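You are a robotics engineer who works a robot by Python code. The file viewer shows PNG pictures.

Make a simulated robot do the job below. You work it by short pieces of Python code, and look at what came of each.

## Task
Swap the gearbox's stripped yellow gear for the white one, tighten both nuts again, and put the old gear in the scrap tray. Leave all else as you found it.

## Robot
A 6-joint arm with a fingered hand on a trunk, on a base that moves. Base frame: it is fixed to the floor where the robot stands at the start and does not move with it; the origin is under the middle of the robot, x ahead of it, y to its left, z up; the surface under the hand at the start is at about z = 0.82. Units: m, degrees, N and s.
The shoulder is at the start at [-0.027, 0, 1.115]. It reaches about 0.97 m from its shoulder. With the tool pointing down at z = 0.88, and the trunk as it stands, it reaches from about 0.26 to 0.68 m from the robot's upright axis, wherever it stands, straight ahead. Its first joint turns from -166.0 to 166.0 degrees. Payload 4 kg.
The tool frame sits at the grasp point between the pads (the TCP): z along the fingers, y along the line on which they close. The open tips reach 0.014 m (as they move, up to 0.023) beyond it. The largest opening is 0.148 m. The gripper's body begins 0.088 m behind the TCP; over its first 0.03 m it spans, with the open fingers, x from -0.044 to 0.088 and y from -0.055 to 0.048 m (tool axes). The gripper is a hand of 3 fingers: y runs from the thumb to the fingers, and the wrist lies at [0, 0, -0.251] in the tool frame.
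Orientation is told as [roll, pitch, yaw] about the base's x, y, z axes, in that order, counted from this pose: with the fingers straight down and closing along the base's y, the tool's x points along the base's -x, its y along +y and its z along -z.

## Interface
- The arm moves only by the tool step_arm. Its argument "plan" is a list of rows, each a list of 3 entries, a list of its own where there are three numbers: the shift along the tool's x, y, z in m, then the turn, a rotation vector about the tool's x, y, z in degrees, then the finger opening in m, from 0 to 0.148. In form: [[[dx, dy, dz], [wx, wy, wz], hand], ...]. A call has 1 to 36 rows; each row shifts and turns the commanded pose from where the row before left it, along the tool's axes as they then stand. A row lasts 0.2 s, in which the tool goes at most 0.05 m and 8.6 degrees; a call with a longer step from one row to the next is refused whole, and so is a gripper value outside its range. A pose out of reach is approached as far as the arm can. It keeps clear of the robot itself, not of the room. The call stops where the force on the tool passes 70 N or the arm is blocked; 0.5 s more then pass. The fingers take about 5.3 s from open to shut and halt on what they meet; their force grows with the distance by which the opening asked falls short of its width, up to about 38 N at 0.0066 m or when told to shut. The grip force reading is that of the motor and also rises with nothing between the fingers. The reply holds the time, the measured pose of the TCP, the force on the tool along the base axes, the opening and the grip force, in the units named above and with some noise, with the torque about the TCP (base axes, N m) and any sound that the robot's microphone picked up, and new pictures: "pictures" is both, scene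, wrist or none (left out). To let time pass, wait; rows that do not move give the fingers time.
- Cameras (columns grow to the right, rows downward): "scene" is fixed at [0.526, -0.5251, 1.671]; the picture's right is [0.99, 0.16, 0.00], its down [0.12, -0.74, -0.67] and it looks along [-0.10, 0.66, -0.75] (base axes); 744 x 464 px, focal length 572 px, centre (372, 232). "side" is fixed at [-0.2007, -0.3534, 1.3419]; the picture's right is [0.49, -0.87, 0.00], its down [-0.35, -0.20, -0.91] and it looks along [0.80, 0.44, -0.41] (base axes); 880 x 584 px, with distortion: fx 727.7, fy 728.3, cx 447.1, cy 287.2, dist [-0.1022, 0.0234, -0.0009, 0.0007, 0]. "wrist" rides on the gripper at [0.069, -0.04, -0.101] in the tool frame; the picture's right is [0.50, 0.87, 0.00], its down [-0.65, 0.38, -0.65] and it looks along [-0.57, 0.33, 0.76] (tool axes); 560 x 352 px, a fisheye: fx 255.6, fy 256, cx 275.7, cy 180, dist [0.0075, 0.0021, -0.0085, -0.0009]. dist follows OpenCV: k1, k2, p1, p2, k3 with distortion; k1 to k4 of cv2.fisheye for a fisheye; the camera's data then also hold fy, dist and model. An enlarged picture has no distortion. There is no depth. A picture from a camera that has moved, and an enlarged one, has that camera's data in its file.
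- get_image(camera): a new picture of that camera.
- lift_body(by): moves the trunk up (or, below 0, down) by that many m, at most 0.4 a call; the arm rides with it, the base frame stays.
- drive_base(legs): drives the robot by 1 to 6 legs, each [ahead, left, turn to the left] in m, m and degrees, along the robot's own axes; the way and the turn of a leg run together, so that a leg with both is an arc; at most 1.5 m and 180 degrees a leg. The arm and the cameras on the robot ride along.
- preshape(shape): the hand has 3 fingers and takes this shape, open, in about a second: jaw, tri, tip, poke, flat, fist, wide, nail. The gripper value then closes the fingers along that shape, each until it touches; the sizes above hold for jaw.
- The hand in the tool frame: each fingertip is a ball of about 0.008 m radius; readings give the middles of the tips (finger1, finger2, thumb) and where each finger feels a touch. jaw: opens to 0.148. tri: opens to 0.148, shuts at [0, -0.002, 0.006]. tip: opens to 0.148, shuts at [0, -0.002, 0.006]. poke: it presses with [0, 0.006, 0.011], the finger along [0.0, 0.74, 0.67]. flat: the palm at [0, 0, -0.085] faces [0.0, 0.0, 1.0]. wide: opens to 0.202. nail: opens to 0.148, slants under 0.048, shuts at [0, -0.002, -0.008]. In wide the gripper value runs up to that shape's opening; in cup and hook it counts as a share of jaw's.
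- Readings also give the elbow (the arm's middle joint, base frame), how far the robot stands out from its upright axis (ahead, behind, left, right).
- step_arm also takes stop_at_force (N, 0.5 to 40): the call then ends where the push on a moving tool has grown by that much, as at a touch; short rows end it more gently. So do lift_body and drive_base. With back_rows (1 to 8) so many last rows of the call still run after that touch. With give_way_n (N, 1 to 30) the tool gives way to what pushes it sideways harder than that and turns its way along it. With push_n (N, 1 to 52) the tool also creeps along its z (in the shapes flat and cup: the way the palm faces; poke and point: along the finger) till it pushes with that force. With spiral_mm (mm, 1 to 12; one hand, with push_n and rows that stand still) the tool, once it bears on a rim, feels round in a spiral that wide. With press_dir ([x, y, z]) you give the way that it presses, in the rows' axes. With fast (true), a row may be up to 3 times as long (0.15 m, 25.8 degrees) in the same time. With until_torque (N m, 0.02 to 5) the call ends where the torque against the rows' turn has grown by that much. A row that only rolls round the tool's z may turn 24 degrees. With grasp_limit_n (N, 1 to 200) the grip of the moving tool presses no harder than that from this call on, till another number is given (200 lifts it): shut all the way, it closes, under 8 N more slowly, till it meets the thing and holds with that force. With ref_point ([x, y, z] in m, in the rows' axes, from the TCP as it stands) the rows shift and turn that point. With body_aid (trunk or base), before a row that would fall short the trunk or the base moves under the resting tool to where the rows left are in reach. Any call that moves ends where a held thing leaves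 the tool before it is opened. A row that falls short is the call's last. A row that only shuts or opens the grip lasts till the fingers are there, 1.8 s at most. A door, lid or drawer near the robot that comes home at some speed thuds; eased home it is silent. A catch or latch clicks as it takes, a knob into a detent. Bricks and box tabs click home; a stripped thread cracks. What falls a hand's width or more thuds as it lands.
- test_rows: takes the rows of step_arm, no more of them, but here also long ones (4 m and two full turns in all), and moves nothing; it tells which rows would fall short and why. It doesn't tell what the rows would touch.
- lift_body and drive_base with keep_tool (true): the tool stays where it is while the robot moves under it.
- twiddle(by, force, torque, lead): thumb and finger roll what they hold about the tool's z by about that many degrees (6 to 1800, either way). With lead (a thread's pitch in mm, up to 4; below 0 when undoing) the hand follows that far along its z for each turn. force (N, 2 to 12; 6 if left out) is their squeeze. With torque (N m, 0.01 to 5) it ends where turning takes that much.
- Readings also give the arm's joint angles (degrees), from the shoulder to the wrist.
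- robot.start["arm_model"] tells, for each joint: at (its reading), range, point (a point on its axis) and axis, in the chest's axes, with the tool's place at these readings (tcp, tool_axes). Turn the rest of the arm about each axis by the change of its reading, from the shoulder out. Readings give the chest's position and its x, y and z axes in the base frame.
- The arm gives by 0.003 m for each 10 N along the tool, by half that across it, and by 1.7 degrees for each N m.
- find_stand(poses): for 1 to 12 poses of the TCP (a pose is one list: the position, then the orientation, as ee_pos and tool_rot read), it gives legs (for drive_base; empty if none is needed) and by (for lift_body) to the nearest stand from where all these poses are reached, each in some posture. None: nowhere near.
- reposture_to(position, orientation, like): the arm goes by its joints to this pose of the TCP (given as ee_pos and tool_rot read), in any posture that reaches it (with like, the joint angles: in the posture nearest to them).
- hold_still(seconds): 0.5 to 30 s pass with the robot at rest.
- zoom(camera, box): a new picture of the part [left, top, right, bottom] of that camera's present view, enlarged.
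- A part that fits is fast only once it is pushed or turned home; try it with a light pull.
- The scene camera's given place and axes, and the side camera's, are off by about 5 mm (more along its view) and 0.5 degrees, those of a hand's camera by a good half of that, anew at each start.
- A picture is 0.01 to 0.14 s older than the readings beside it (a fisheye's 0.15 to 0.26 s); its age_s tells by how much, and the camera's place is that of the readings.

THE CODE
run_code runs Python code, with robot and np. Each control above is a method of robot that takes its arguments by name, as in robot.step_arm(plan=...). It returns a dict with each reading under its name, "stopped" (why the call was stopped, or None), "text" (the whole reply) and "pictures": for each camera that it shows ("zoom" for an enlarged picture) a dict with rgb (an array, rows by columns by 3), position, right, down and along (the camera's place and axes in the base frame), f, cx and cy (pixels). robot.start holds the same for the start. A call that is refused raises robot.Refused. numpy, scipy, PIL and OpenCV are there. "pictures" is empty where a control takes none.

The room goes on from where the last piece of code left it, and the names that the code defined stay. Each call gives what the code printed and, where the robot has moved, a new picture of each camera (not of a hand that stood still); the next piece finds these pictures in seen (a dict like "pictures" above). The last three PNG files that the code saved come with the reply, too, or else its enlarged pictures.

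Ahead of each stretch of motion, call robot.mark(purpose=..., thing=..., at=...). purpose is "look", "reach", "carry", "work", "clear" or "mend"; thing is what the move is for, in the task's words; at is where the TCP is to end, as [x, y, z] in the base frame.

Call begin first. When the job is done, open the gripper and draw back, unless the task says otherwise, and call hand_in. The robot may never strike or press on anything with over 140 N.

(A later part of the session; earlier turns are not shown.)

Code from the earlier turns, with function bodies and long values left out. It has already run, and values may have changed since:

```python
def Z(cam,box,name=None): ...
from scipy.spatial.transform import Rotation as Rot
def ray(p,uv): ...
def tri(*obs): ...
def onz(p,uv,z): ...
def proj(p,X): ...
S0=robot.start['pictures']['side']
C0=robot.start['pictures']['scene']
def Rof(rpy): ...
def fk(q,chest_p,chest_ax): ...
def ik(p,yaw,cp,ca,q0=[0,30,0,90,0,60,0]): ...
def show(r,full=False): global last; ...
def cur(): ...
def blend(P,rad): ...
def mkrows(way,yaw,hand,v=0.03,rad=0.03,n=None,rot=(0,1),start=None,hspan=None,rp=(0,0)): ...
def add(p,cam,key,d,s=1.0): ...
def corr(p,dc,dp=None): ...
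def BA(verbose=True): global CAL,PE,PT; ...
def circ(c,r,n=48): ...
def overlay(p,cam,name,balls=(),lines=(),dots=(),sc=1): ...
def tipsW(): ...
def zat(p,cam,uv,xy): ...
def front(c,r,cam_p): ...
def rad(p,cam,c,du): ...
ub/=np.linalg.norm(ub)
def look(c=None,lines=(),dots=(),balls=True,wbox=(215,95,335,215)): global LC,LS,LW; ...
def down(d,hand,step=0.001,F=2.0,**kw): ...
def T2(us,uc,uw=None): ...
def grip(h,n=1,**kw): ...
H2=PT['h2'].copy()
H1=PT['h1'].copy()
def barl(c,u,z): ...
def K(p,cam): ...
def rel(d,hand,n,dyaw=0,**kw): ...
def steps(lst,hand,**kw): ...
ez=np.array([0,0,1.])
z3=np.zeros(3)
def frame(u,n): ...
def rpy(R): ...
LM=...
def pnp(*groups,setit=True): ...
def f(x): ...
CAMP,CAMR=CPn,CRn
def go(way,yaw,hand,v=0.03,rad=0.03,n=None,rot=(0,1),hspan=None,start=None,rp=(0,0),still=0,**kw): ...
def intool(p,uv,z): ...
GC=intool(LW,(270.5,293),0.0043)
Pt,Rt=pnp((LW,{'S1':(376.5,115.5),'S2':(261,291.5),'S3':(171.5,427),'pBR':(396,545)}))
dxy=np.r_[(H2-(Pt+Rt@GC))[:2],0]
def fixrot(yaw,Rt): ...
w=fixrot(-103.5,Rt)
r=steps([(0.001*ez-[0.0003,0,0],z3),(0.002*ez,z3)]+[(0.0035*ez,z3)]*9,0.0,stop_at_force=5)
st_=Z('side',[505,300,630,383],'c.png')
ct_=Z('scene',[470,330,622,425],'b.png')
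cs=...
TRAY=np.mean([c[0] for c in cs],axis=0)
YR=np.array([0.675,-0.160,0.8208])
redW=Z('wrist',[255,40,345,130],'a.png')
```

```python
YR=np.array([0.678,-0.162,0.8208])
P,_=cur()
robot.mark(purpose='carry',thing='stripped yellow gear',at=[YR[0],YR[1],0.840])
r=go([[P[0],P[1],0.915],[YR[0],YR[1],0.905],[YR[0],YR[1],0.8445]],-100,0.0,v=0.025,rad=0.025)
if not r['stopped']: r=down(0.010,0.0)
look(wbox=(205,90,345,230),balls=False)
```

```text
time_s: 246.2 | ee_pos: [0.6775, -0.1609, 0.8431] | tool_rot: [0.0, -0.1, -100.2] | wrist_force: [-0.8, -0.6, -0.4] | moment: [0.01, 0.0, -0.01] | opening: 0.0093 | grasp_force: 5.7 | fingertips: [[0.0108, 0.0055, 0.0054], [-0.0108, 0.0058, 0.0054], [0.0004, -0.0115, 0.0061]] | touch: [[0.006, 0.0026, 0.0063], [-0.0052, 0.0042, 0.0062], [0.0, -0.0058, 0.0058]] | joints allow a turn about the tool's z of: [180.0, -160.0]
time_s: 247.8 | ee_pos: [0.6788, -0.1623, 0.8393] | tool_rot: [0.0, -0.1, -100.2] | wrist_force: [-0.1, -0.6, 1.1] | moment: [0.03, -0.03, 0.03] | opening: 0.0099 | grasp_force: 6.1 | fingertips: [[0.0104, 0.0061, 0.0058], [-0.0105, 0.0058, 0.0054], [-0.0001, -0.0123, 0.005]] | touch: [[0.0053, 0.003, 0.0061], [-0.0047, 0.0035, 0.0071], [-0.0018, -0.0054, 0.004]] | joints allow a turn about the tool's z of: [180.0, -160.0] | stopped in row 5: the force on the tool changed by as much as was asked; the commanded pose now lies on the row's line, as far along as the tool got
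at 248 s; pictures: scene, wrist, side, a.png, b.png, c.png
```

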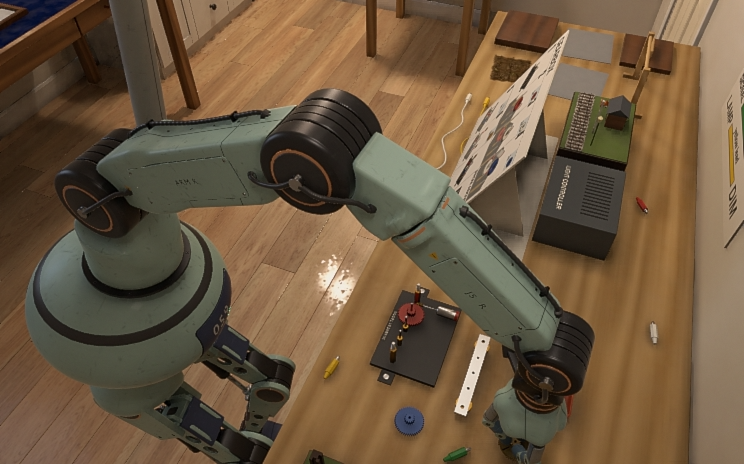

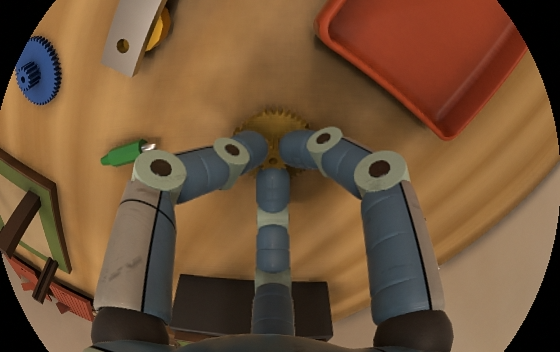

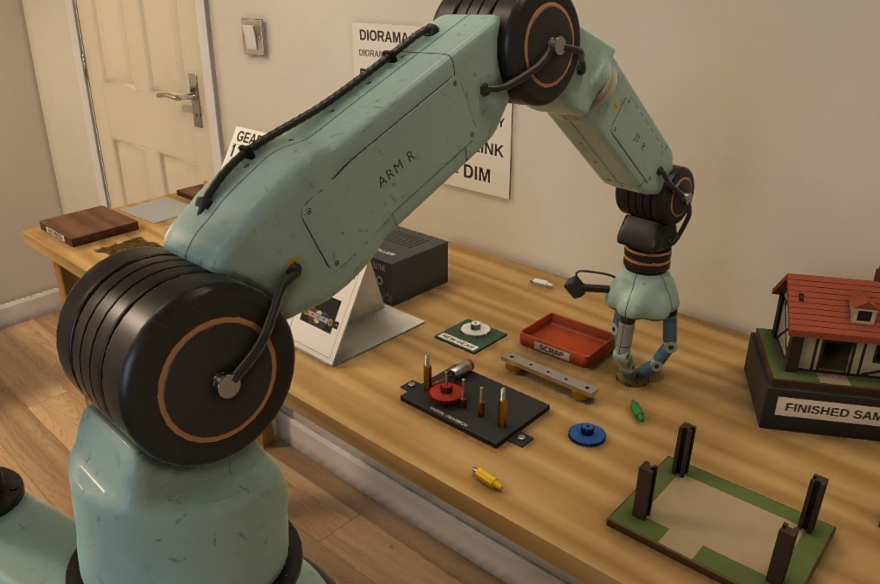

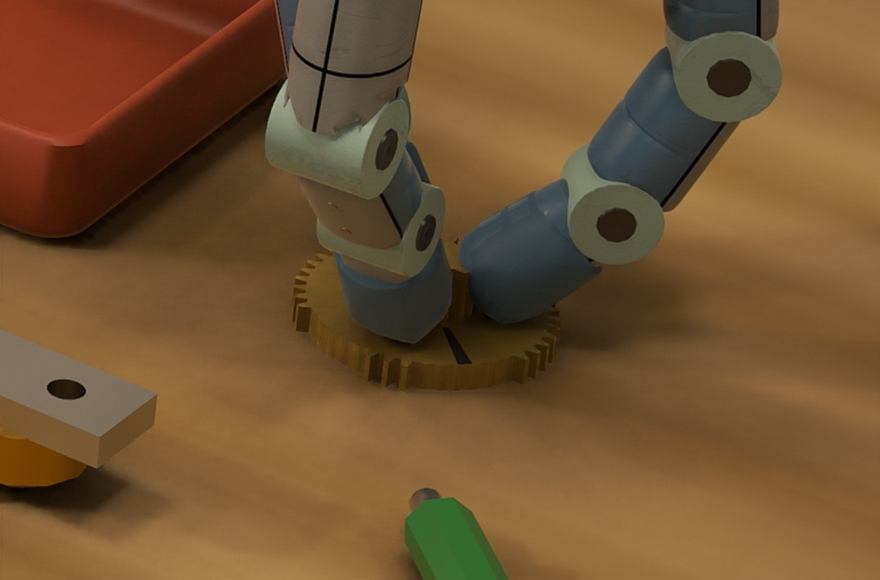

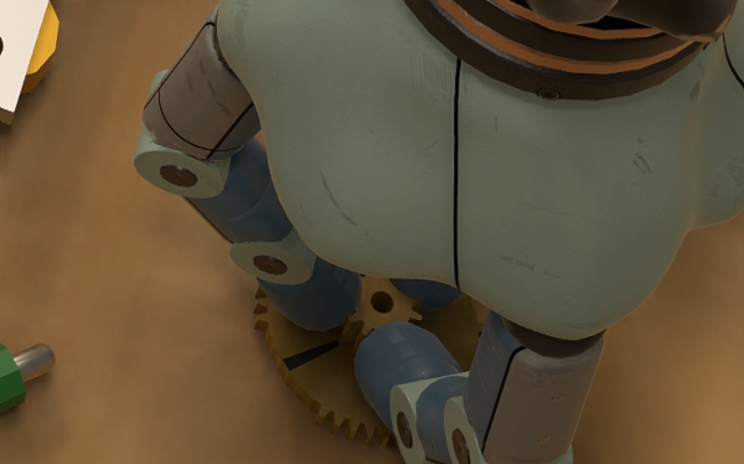

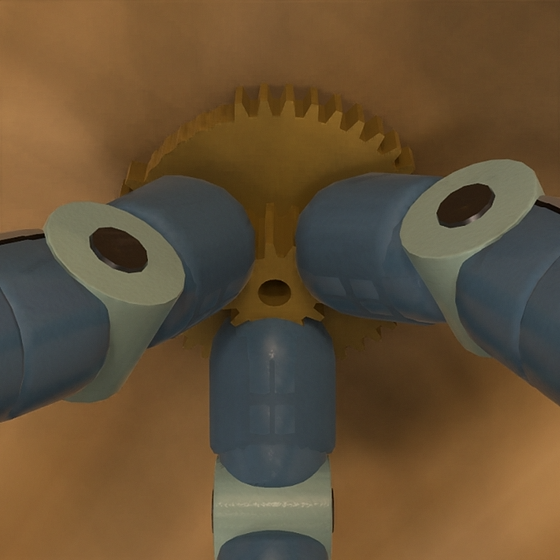

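```python
P,_=cur();WH=PT['white'].copy()
sr=Z('side',[415,365,495,418],'d.png');cr=Z('scene',[380,295,442,334],'e.png')
robot.mark(purpose='clear',thing='stripped yellow gear',at=P.tolist())
r=grip(0.023)
robot.mark(purpose='reach',thing='white gear',at=[WH[0],WH[1],0.8442])
r=go([[P[0],P[1],0.895],[WH[0],WH[1],0.895],[WH[0],WH[1],0.858]],-90,0.023,v=0.028,rad=0.025,still=1)
look(wbox=(205,90,345,230),dots=[WH,LM['m1'],LM['m2'],LM['m3'],LM['m4']],balls=False)
```

```text
time_s: 248.8 | ee_pos: [0.6788, -0.1623, 0.8394] | tool_rot: [0.0, -0.1, -100.2] | wrist_force: [0.3, -0.7, 0.5] | mean force: [-0.06, -0.13, 0.47] | moment: [0.0, 0.0, 0.01] | opening: 0.0236 | grasp_force: 0.0 | fingertips: [[0.0174, 0.0099, 0.0057], [-0.0168, 0.0094, 0.0062], [-0.0007, -0.0194, 0.006]] | joints allow a turn about the tool's z of: [180.0, -160.0]
time_s: 252.6 | ee_pos: [0.6937, 0.0919, 0.8585] | tool_rot: [-0.1, 0.1, -89.8] | wrist_force: [-0.2, 0.4, -0.5] | moment: [0.02, -0.03, 0.04] | opening: 0.0242 | grasp_force: 0.1 | fingertips: [[0.0174, 0.0099, 0.0057], [-0.0165, 0.01, 0.0056], [0.0001, -0.0197, 0.0059]] | joints allow a turn about the tool's z of: [160.0, -180.0]
at 253 s; pictures: scene, wrist, side, a.png, b.png, c.png
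```

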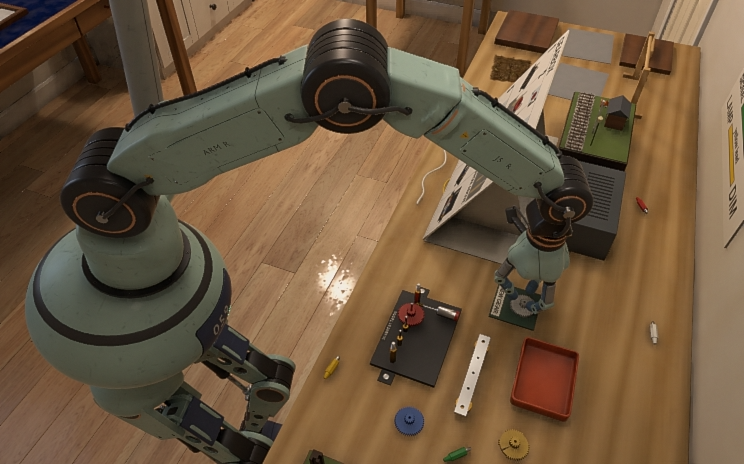

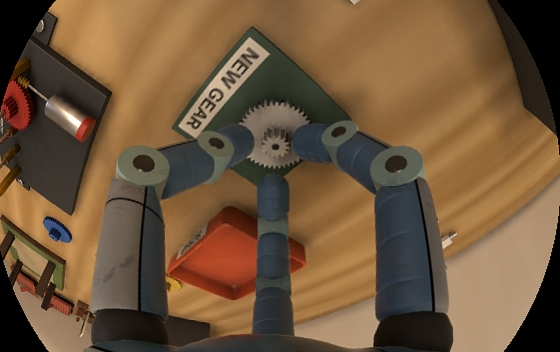

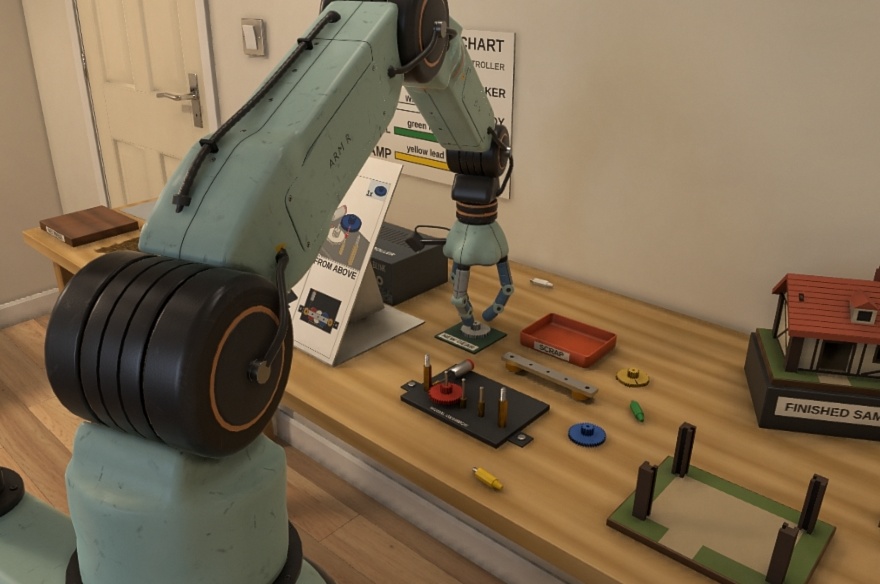

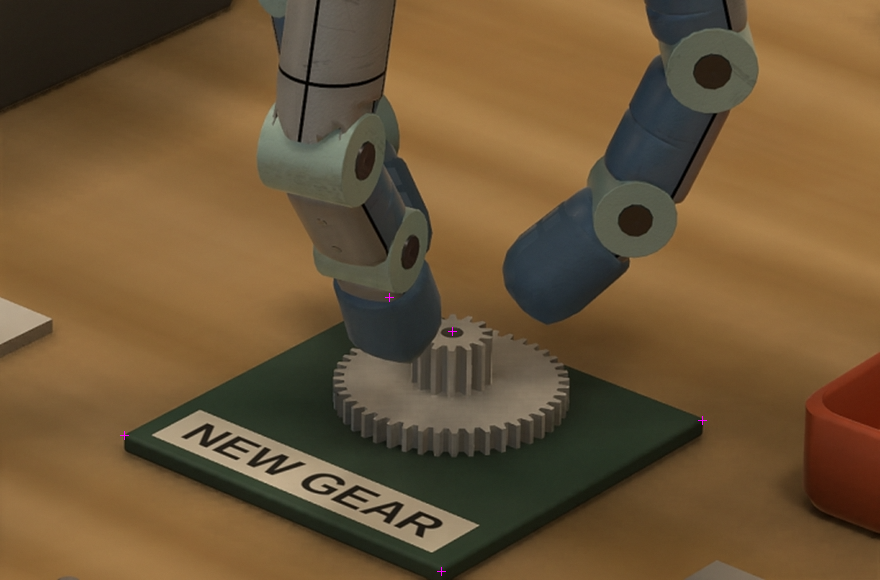

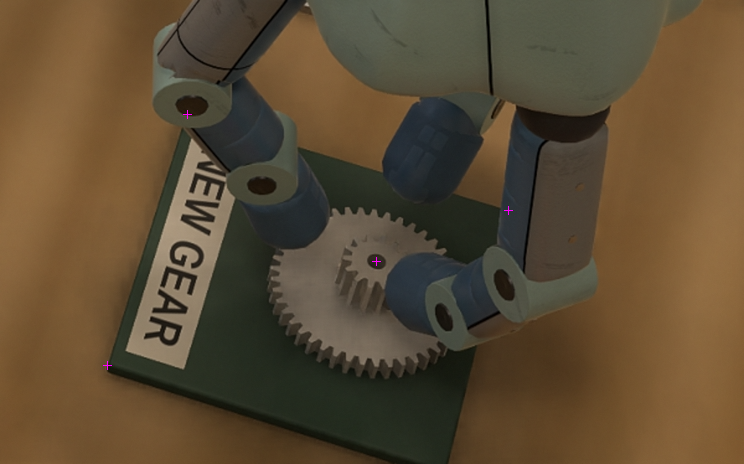

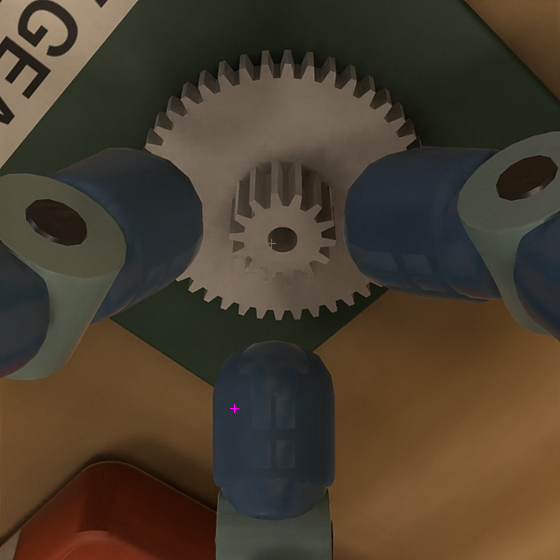

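```python
P,Rt=cur();whW0=LW
v=intool(LW,(283,240),P[2]-WH[2]);dxy=Rt@(v-GC);dxy[2]=0;print(v,dxy)
r=steps([(dxy/2-0.003*ez,z3),(dxy/2-0.003*ez,z3),(-0.003*ez,z3),(-0.002*ez,z3)]+[(-0.0008*ez,z3)]*9,0.023,stop_at_force=2.0)
if r['ee_pos'][2]<0.8462: r=grip(0.0,3,grasp_limit_n=6)
look(wbox=(205,90,345,230),balls=False)
```

```text
[-0.0008  0.0018  0.0186] [0.0019 0.     0.    ]
time_s: 255.5 | ee_pos: [0.6943, 0.0916, 0.844] | tool_rot: [-0.1, 0.1, -89.8] | wrist_force: [-0.8, -0.8, 1.2] | moment: [0.0, 0.04, -0.01] | opening: 0.0238 | grasp_force: 0.1 | fingertips: [[0.0174, 0.0099, 0.0057], [-0.0165, 0.01, 0.0056], [0.0001, -0.0197, 0.0059]] | touch: [-, [-0.0149, 0.0099, 0.0152], -] | joints allow a turn about the tool's z of: [160.0, -180.0] | stopped in row 12: the force on the tool changed by as much as was asked; the commanded pose now lies on the row's line, as far along as the tool got
time_s: 257.1 | ee_pos: [0.6944, 0.0916, 0.8438] | tool_rot: [-0.1, 0.1, -89.8] | wrist_force: [0.0, -0.1, 0.7] | mean force: [-0.11, -0.1, 0.63] | moment: [0.03, 0.02, -0.03] | opening: 0.0106 | grasp_force: 6.1 | fingertips: [[0.011, 0.0071, 0.0043], [-0.0108, 0.0063, 0.0053], [0.0004, -0.012, 0.0051]] | touch: [[0.0063, 0.0046, 0.0057], [-0.0064, 0.0035, 0.0064], [0.0, -0.0049, 0.0054]] | joints allow a turn about the tool's z of: [160.0, -180.0]
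at 257 s; pictures: scene, wrist, side, a.png, b.png, c.png
```

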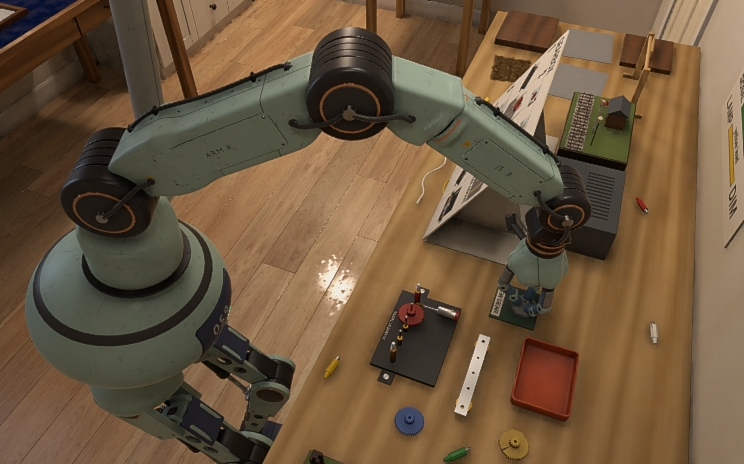

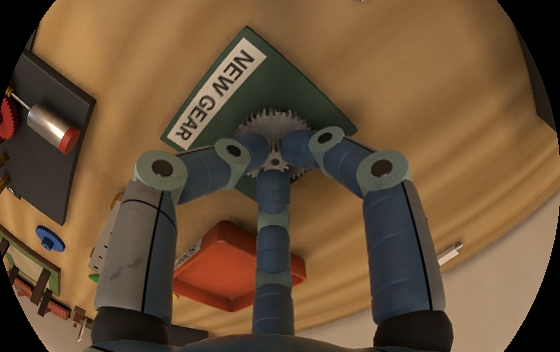

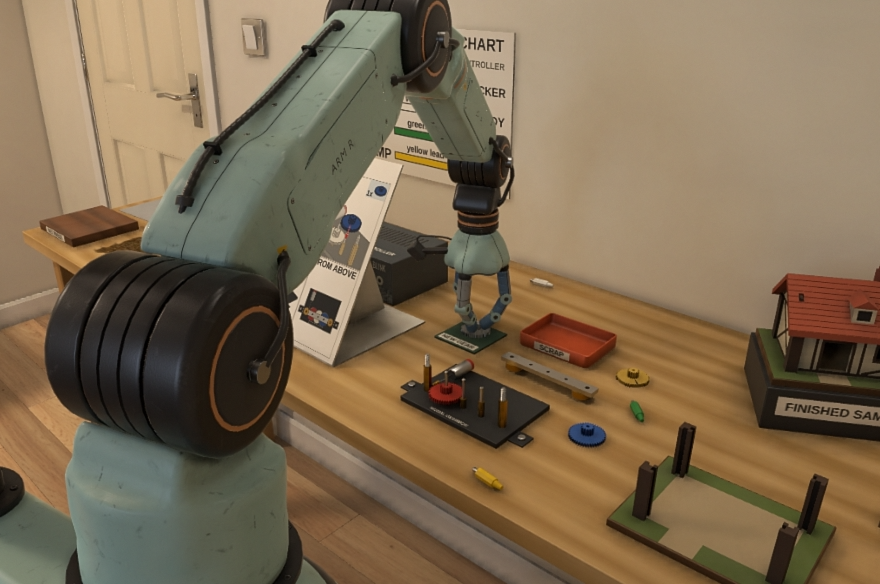

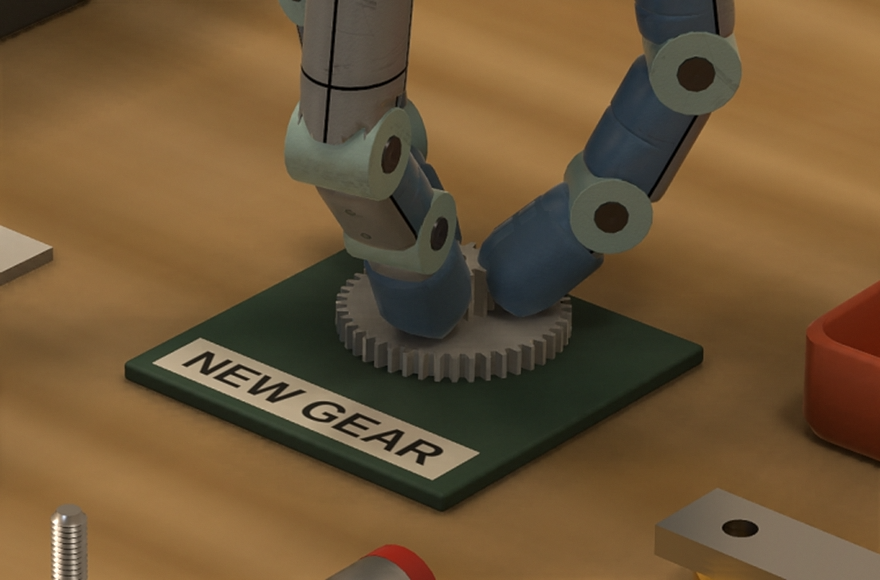

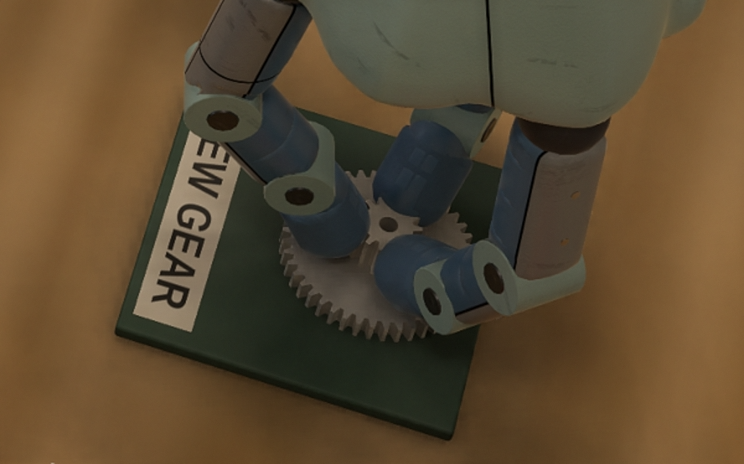

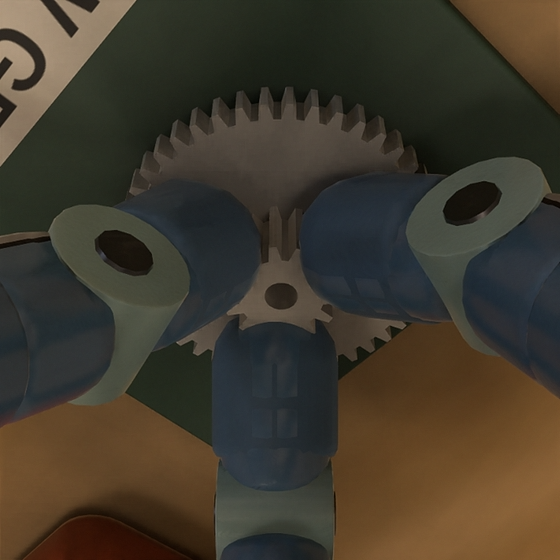

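```python
gw=intool(LW,(280.5,296),0.004);print(gw)
P,_=cur();T=H2-Rof([0,0,-102])@gw
robot.mark(purpose='carry',thing='white gear',at=[T[0],T[1],0.862])
r=go([[P[0],P[1],0.895],[0.60,0.035,0.918],[T[0],T[1],0.918],[T[0],T[1],0.895]],-102,0.0,v=0.022,rad=0.02,rot=(0.4,0.9),still=2)
look(c=[H2[0],H2[1],0.876],wbox=(205,90,345,230),balls=False,lines=[[np.r_[H2[:2],0.871],np.r_[H2[:2],0.895]]])
wz=Z('wrist',[235,55,335,155],'b.png');wz['tool']=cur()
```

```text
[-0.0003  0.0011  0.004 ]
time_s: 261.6 | ee_pos: [0.4929, 0.0046, 0.8954] | tool_rot: [-0.1, 0.1, -101.7] | wrist_force: [0.3, -0.4, -0.6] | mean force: [0.1, 0.08, -0.14] | moment: [0.01, 0.02, 0.03] | opening: 0.0107 | grasp_force: 5.7 | fingertips: [[0.011, 0.0071, 0.0043], [-0.0108, 0.0063, 0.0053], [0.0004, -0.012, 0.0051]] | touch: [[0.0063, 0.0036, 0.0044], [-0.0066, 0.0024, 0.0046], [-0.0005, -0.006, 0.0051]] | joints allow a turn about the tool's z of: [160.0, -180.0]
at 262 s; pictures: scene, wrist, side, a.png, c.png, b.png
```

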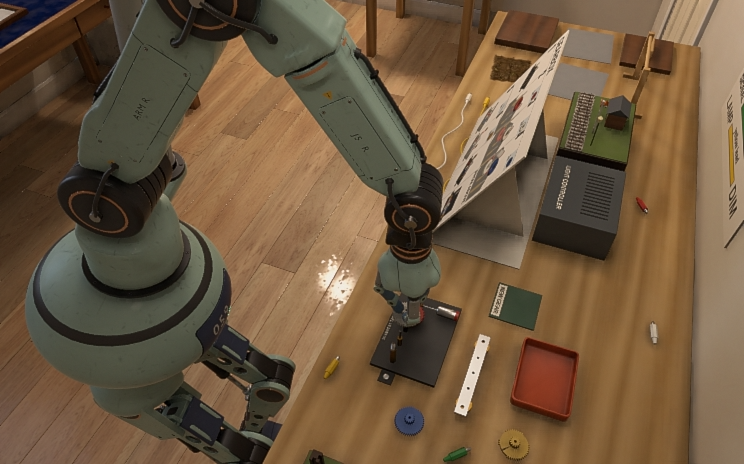

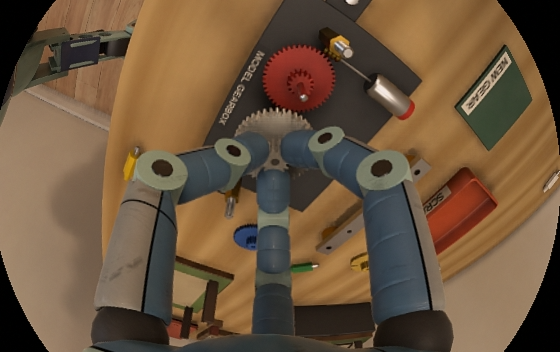

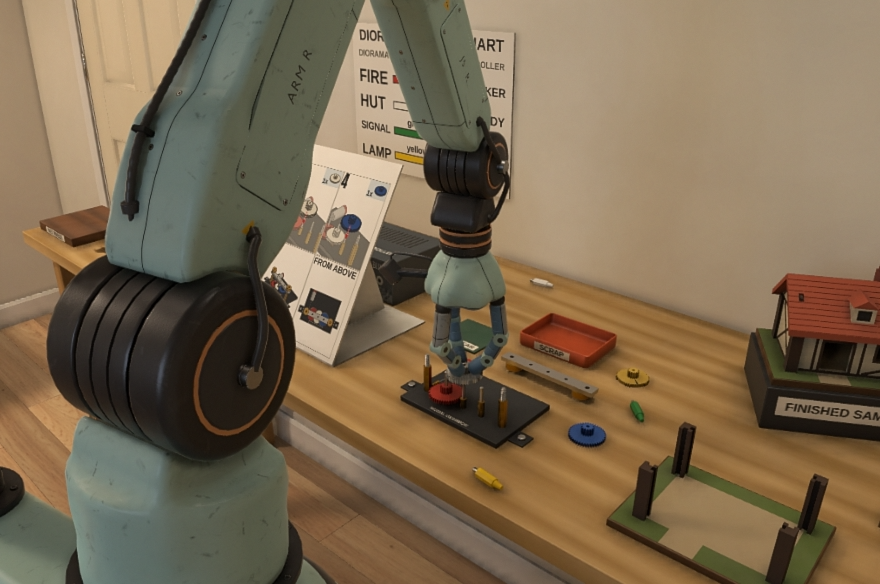

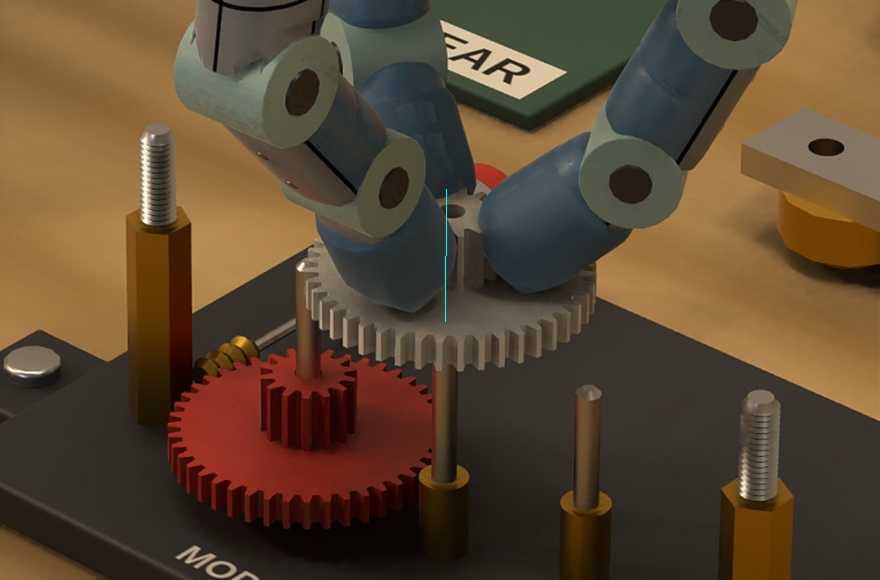

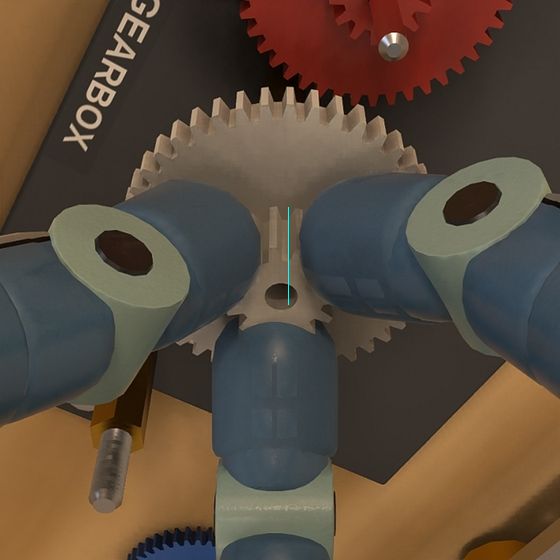

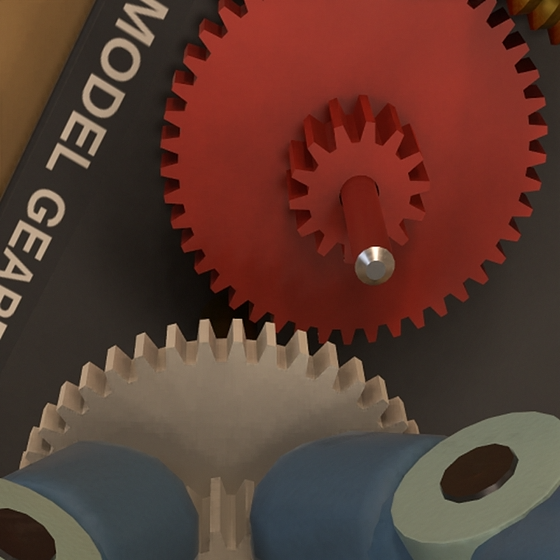

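```python
Pt,Rt=pnp((LW,{'S1':(394,50),'SB':(102.5,506),'pBR':(385,485)}),(wz,{'S1':(376,270)}))
hole=tri((K(LS,'side'),(451,211.5)),(K(LW,'wrist'),(281,296.5)));print(hole,hole[0]-H2);hole=hole[0]
def phase(p,cam,uvs,c,z,N):
    X=np.array([onz(K(p,cam),uv,z) for uv in uvs])-c;a=np.arctan2(X[:,1],X[:,0]);m=np.mean(np.exp(1j*N*a))
    print('r',(np.hypot(X[:,0],X[:,1])*1000).round(1),'ang',np.degrees(a).round(1),'coh',abs(m).round(2));return np.degrees(np.angle(m))/N
pr=phase(wz,'wrist',[(370,124),(399,134),(421,156),(430,186),(424,218),(405,244),(322,249),(300,231),(290,204),(296,173),(313,146),(340,128)],H1,0.85,14)
pw=phase(wz,'wrist',[(115,373),(143,358),(174,347),(206,342),(238,339),(271,343),(302,351),(331,364)],hole,hole[2]-0.010,44)
AZ=np.degrees(np.arctan2(ub[1],ub[0]))
def meshturn(pp,pw):
    fp=(pp-(AZ+180))/(360/14);want=AZ+(-fp+0.5)*(360/44);return (want-pw+180/44)%(360/44)-180/44
print(pr,pw,meshturn(pr,pw))
def teeth(c,z,r,N,ph): return [np.array([c[0]+r*np.cos(t),c[1]+r*np.sin(t),z]) for t in np.radians(ph+np.arange(N)*360/N)]
D=teeth(hole,hole[2]-0.010,0.023,44,pw)+teeth(H1,0.85,0.008,14,pr)
overlay(LS,'side','a.png',dots=D,lines=[circ(hole-[0,0,0.015],0.023)],sc=2);overlay(LC,'scene','b.png',dots=D+[hole],sc=2);overlay(LW,'wrist','c.png',dots=D,sc=2)
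```

```text
true [0.4935 0.0054 0.8951] [  -0.1049    0.0341 -101.6728] d mm [ 0.5805  0.8467 -0.3043] sd [0.1314 0.1533 0.3725] res [ 0.4  0.1  0.5  0.1 -0.8  0.6 -0.4 -0.3]
(array([0.4946, 0.0048, 0.8911]), [0.05, 0.05]) [ 0.0001 -0.0007  0.0192]
r [7.6 7.6 7.8 7.9 8.  7.9 7.3 7.7 7.8 7.6 7.6 7.7] ang [ 103.7   77.9   51.6   25.6   -0.7  -26.5 -103.9 -129.6 -154.1  179.9
  154.2  128.3] coh 0.99
r [22.2 22.5 22.7 22.8 23.  23.  23.  22.8] ang [137.2 129.1 120.9 113.1 105.5  97.6  89.8  82. ] coh 0.84
-0.18906780632215184 -1.0811173770667148 1.0505425286907792
at 262 s; pictures: a.png, b.png, c.png
```

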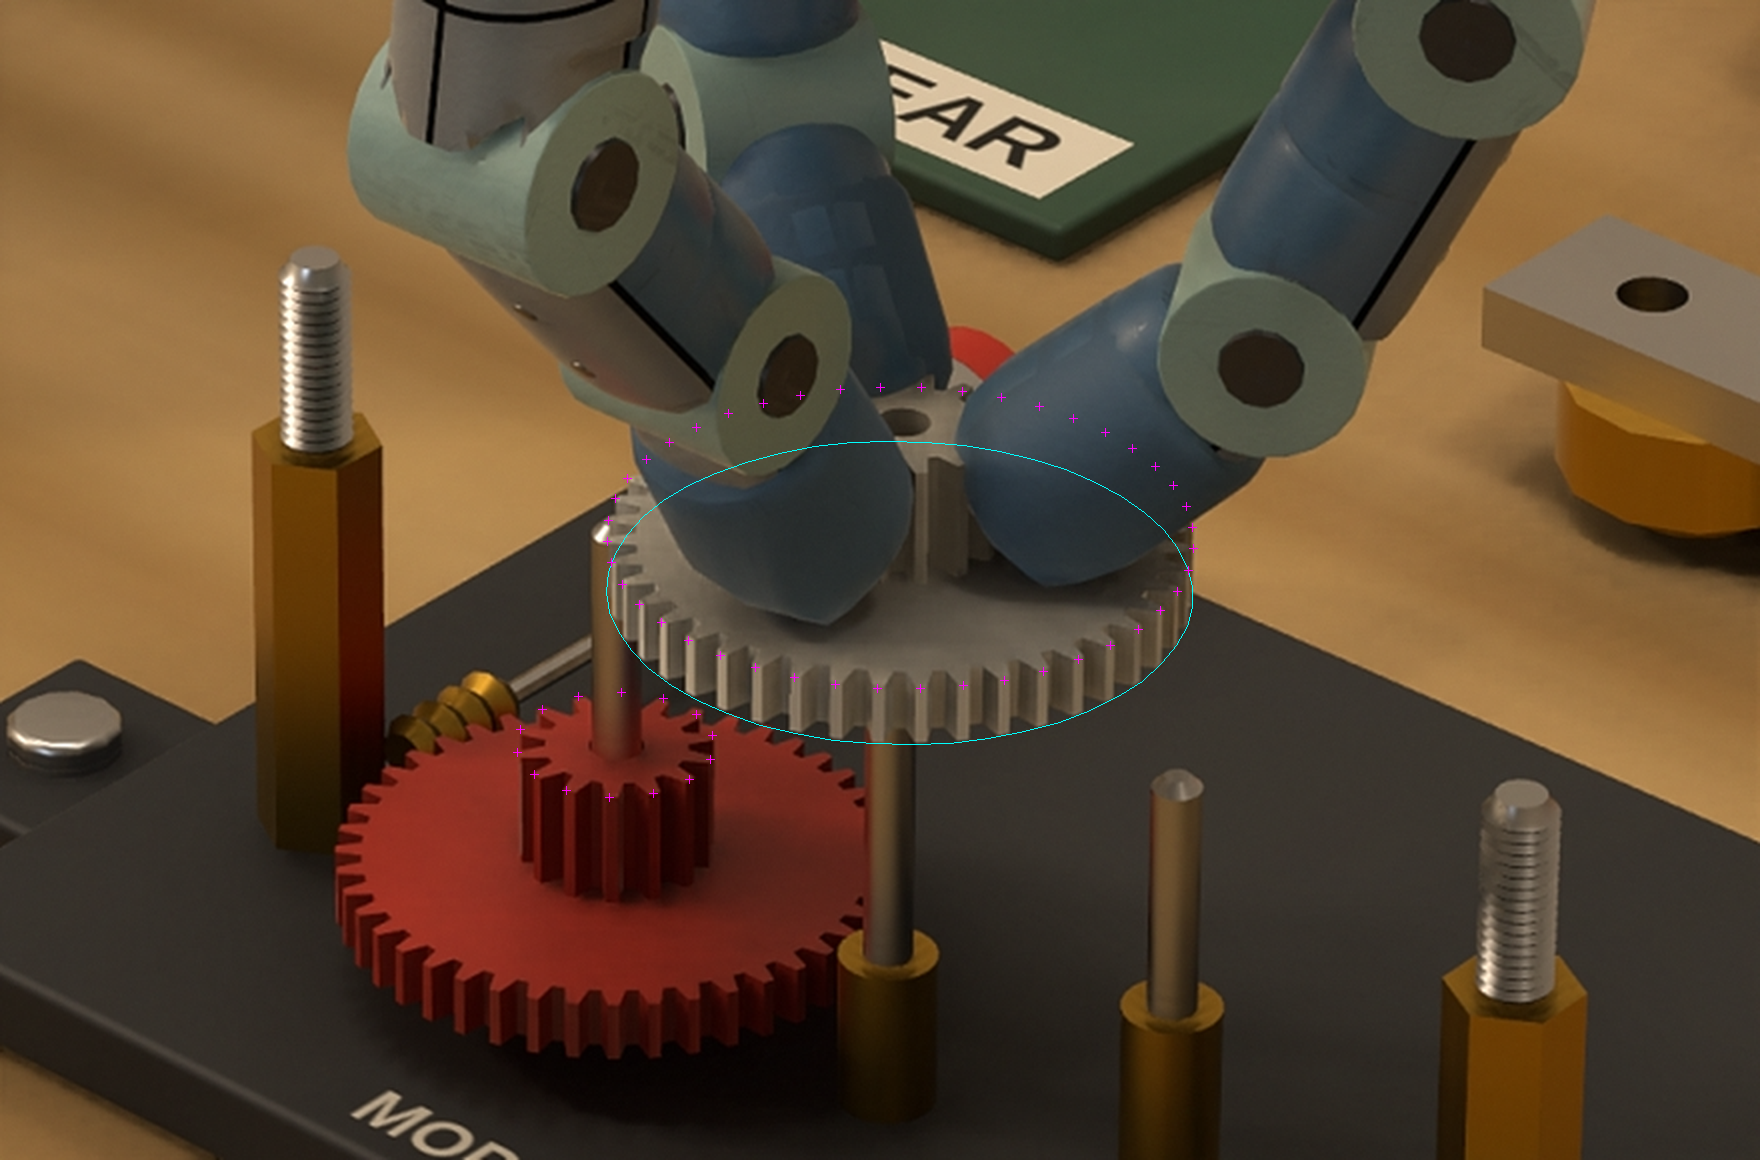

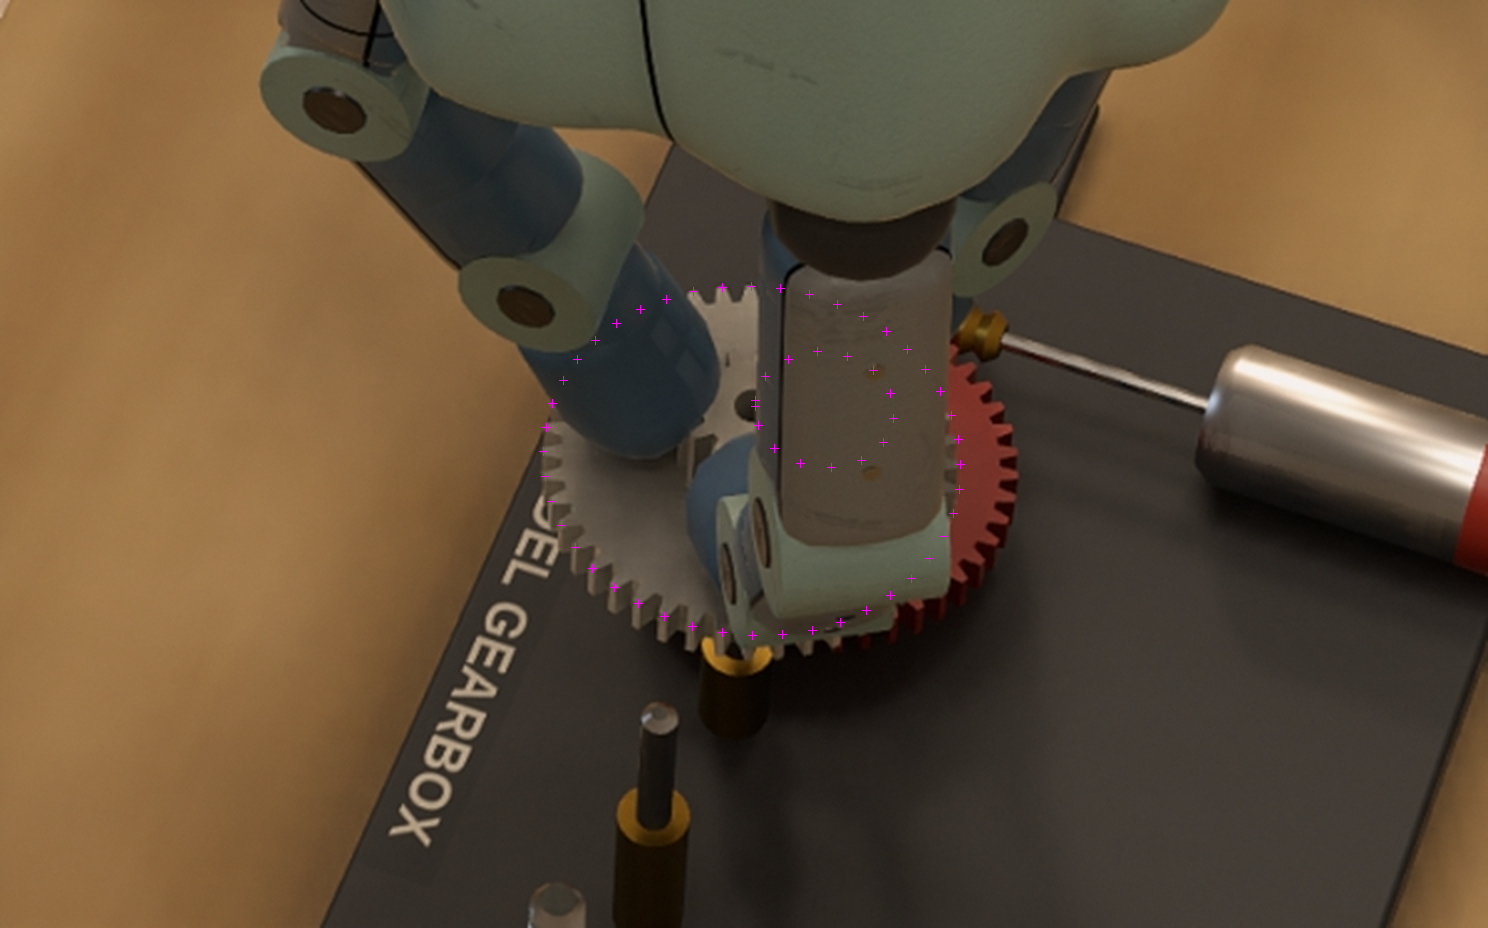

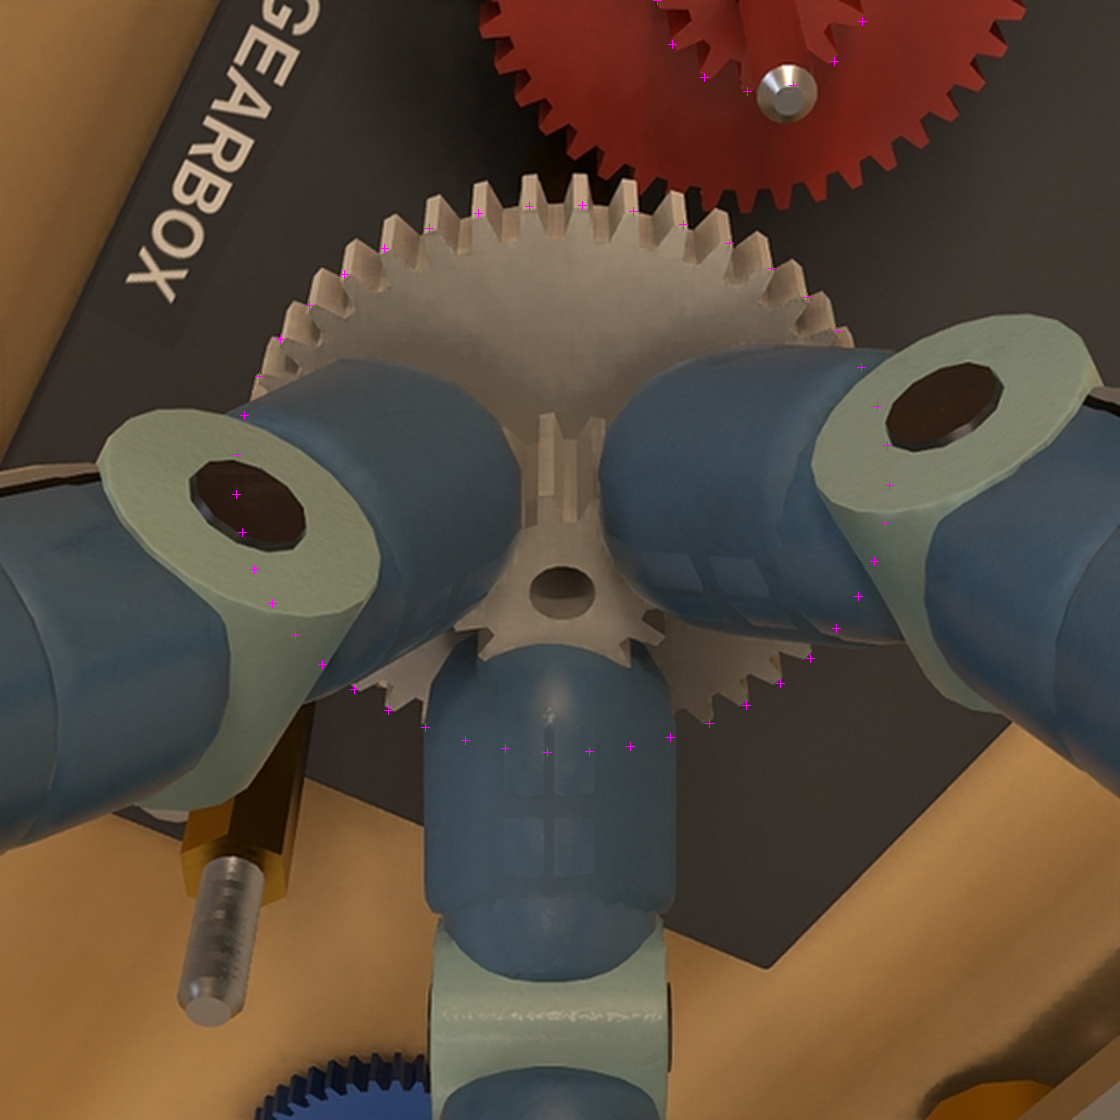

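```python
dxy=np.r_[(H2-hole)[:2],0]
r=steps([(dxy-0.001*ez,1.05*ez)]+[(-0.0015*ez,z3)]*6+[(-0.0025*ez,z3)]*6+[(-0.0012*ez,z3)]*10,0.0,stop_at_force=3.0)
look(c=[H2[0],H2[1],0.856],wbox=(205,70,345,210),balls=False)
```

```text
time_s: 263.6 | ee_pos: [0.4929, 0.0055, 0.8885] | tool_rot: [-0.1, -0.1, -100.8] | wrist_force: [-0.1, 0.6, -0.1] | moment: [0.01, -0.01, 0.0] | opening: 0.0108 | grasp_force: 6.3 | fingertips: [[0.0113, 0.0059, 0.0052], [-0.0108, 0.0063, 0.0053], [0.0004, -0.012, 0.0051]] | touch: [[0.0047, 0.0038, 0.0055], [-0.0059, 0.0031, 0.0053], [0.0004, -0.006, 0.0061]] | joints allow a turn about the tool's z of: [160.0, -180.0] | stopped in row 7: the force on the tool changed by as much as was asked; the commanded pose now lies on the row's line, as far along as the tool got
at 264 s; pictures: scene, wrist, side, a.png, b.png, c.png
```

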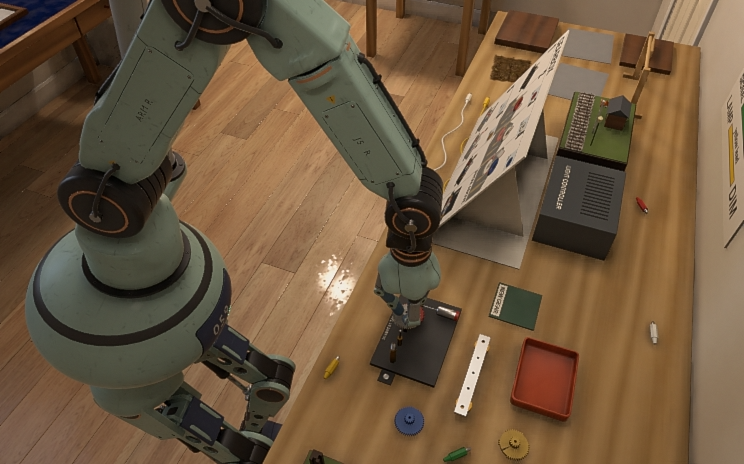

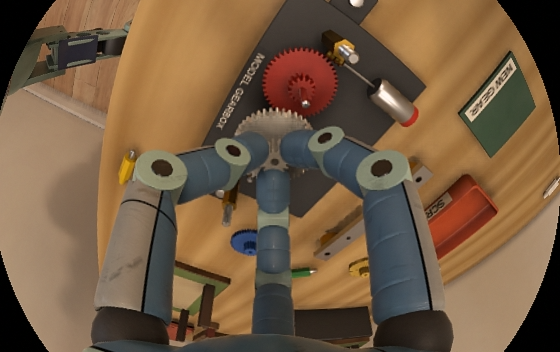

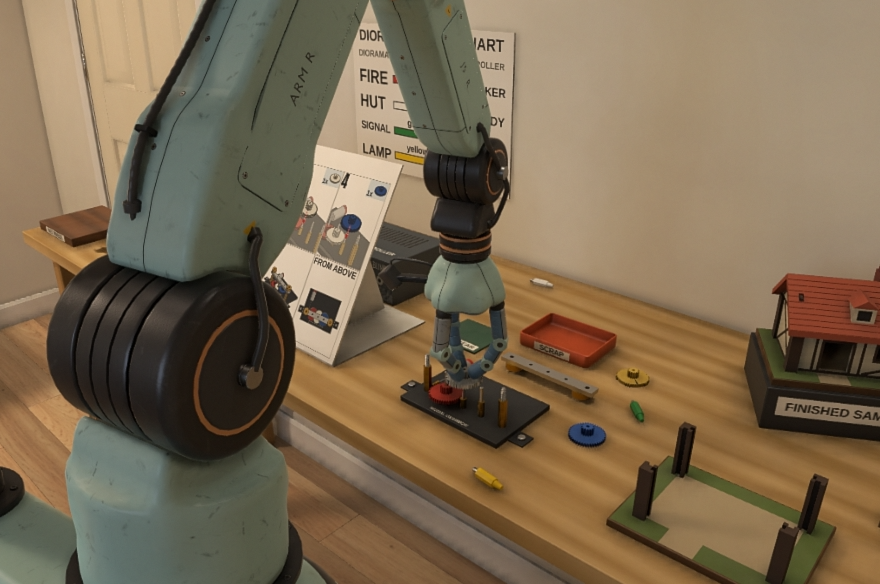

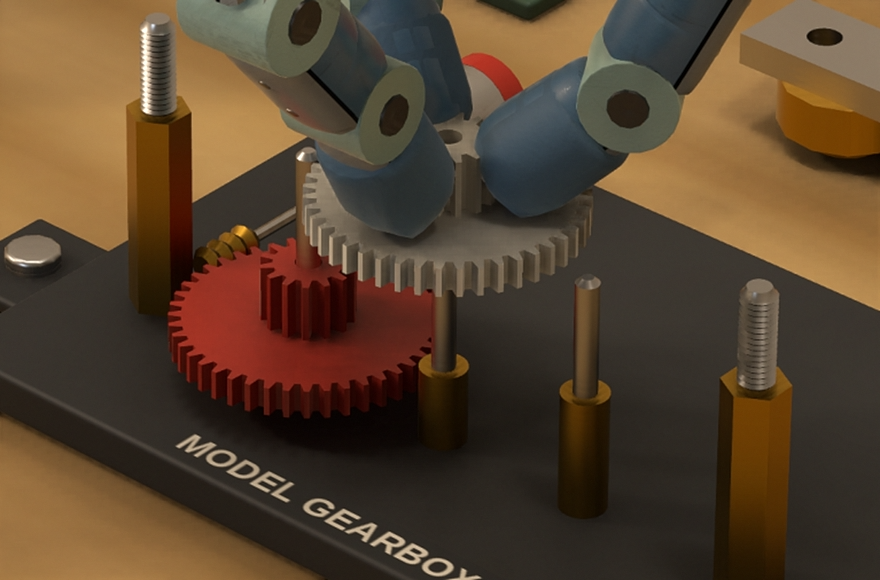

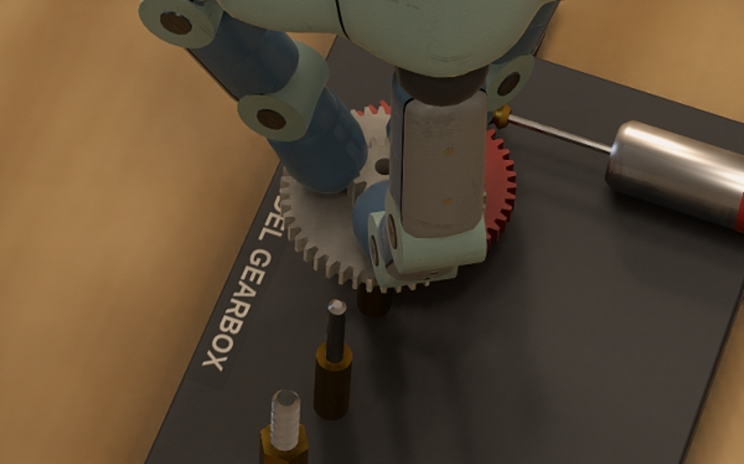

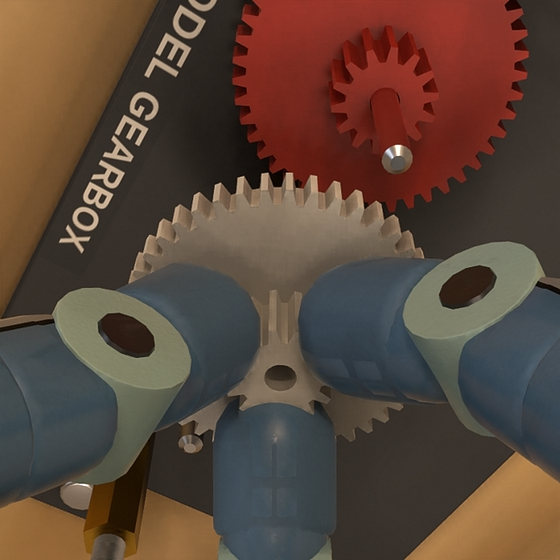

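```python
Pt,Rt=pnp((LW,{'S1':(398,163),'S3':(189,447),'screw':(76,494)}))
hole=tri((K(LS,'side'),(448,136.5)),(K(LW,'wrist'),(280,377)));print(hole,hole[0]-H2);hole=hole[0]
pw=phase(LW,'wrist',[(241,194),(265,190),(291,189),(315,191)],hole,hole[2]-0.010,44);print(pw,meshturn(pr,pw))
D=teeth(hole,hole[2]-0.010,0.023,44,pw)
ax=[np.r_[H2[:2],0.83],np.r_[H2[:2],0.89]]
s8=Z('side',[435,362,492,400]);c8=Z('scene',[380,308,432,340])
overlay(s8,'side','a.png',dots=D,lines=[circ(hole-[0,0,0.015],0.023),ax]);overlay(c8,'scene','b.png',dots=D+[hole],lines=[ax]);overlay(LW,'wrist','c.png',dots=D,sc=2,lines=[ax])
```

```text
true [0.4935 0.006  0.8886] [  -0.0639   -0.1252 -100.7156] d mm [0.5993 0.4751 0.1428] sd [0.1613 0.2587 0.4829] res [-0.1 -0.2 -0.1  0.1  0.8  0.5]
(array([0.4946, 0.0053, 0.8845]), [0.18, 0.18]) [ 0.     -0.0003  0.0126]
r [22.8 22.8 22.9 23. ] ang [122.3 114.4 106.   98.2] coh 0.99
-0.22351698050799154 0.1929421321320559
at 264 s; pictures: a.png, b.png, c.png
```

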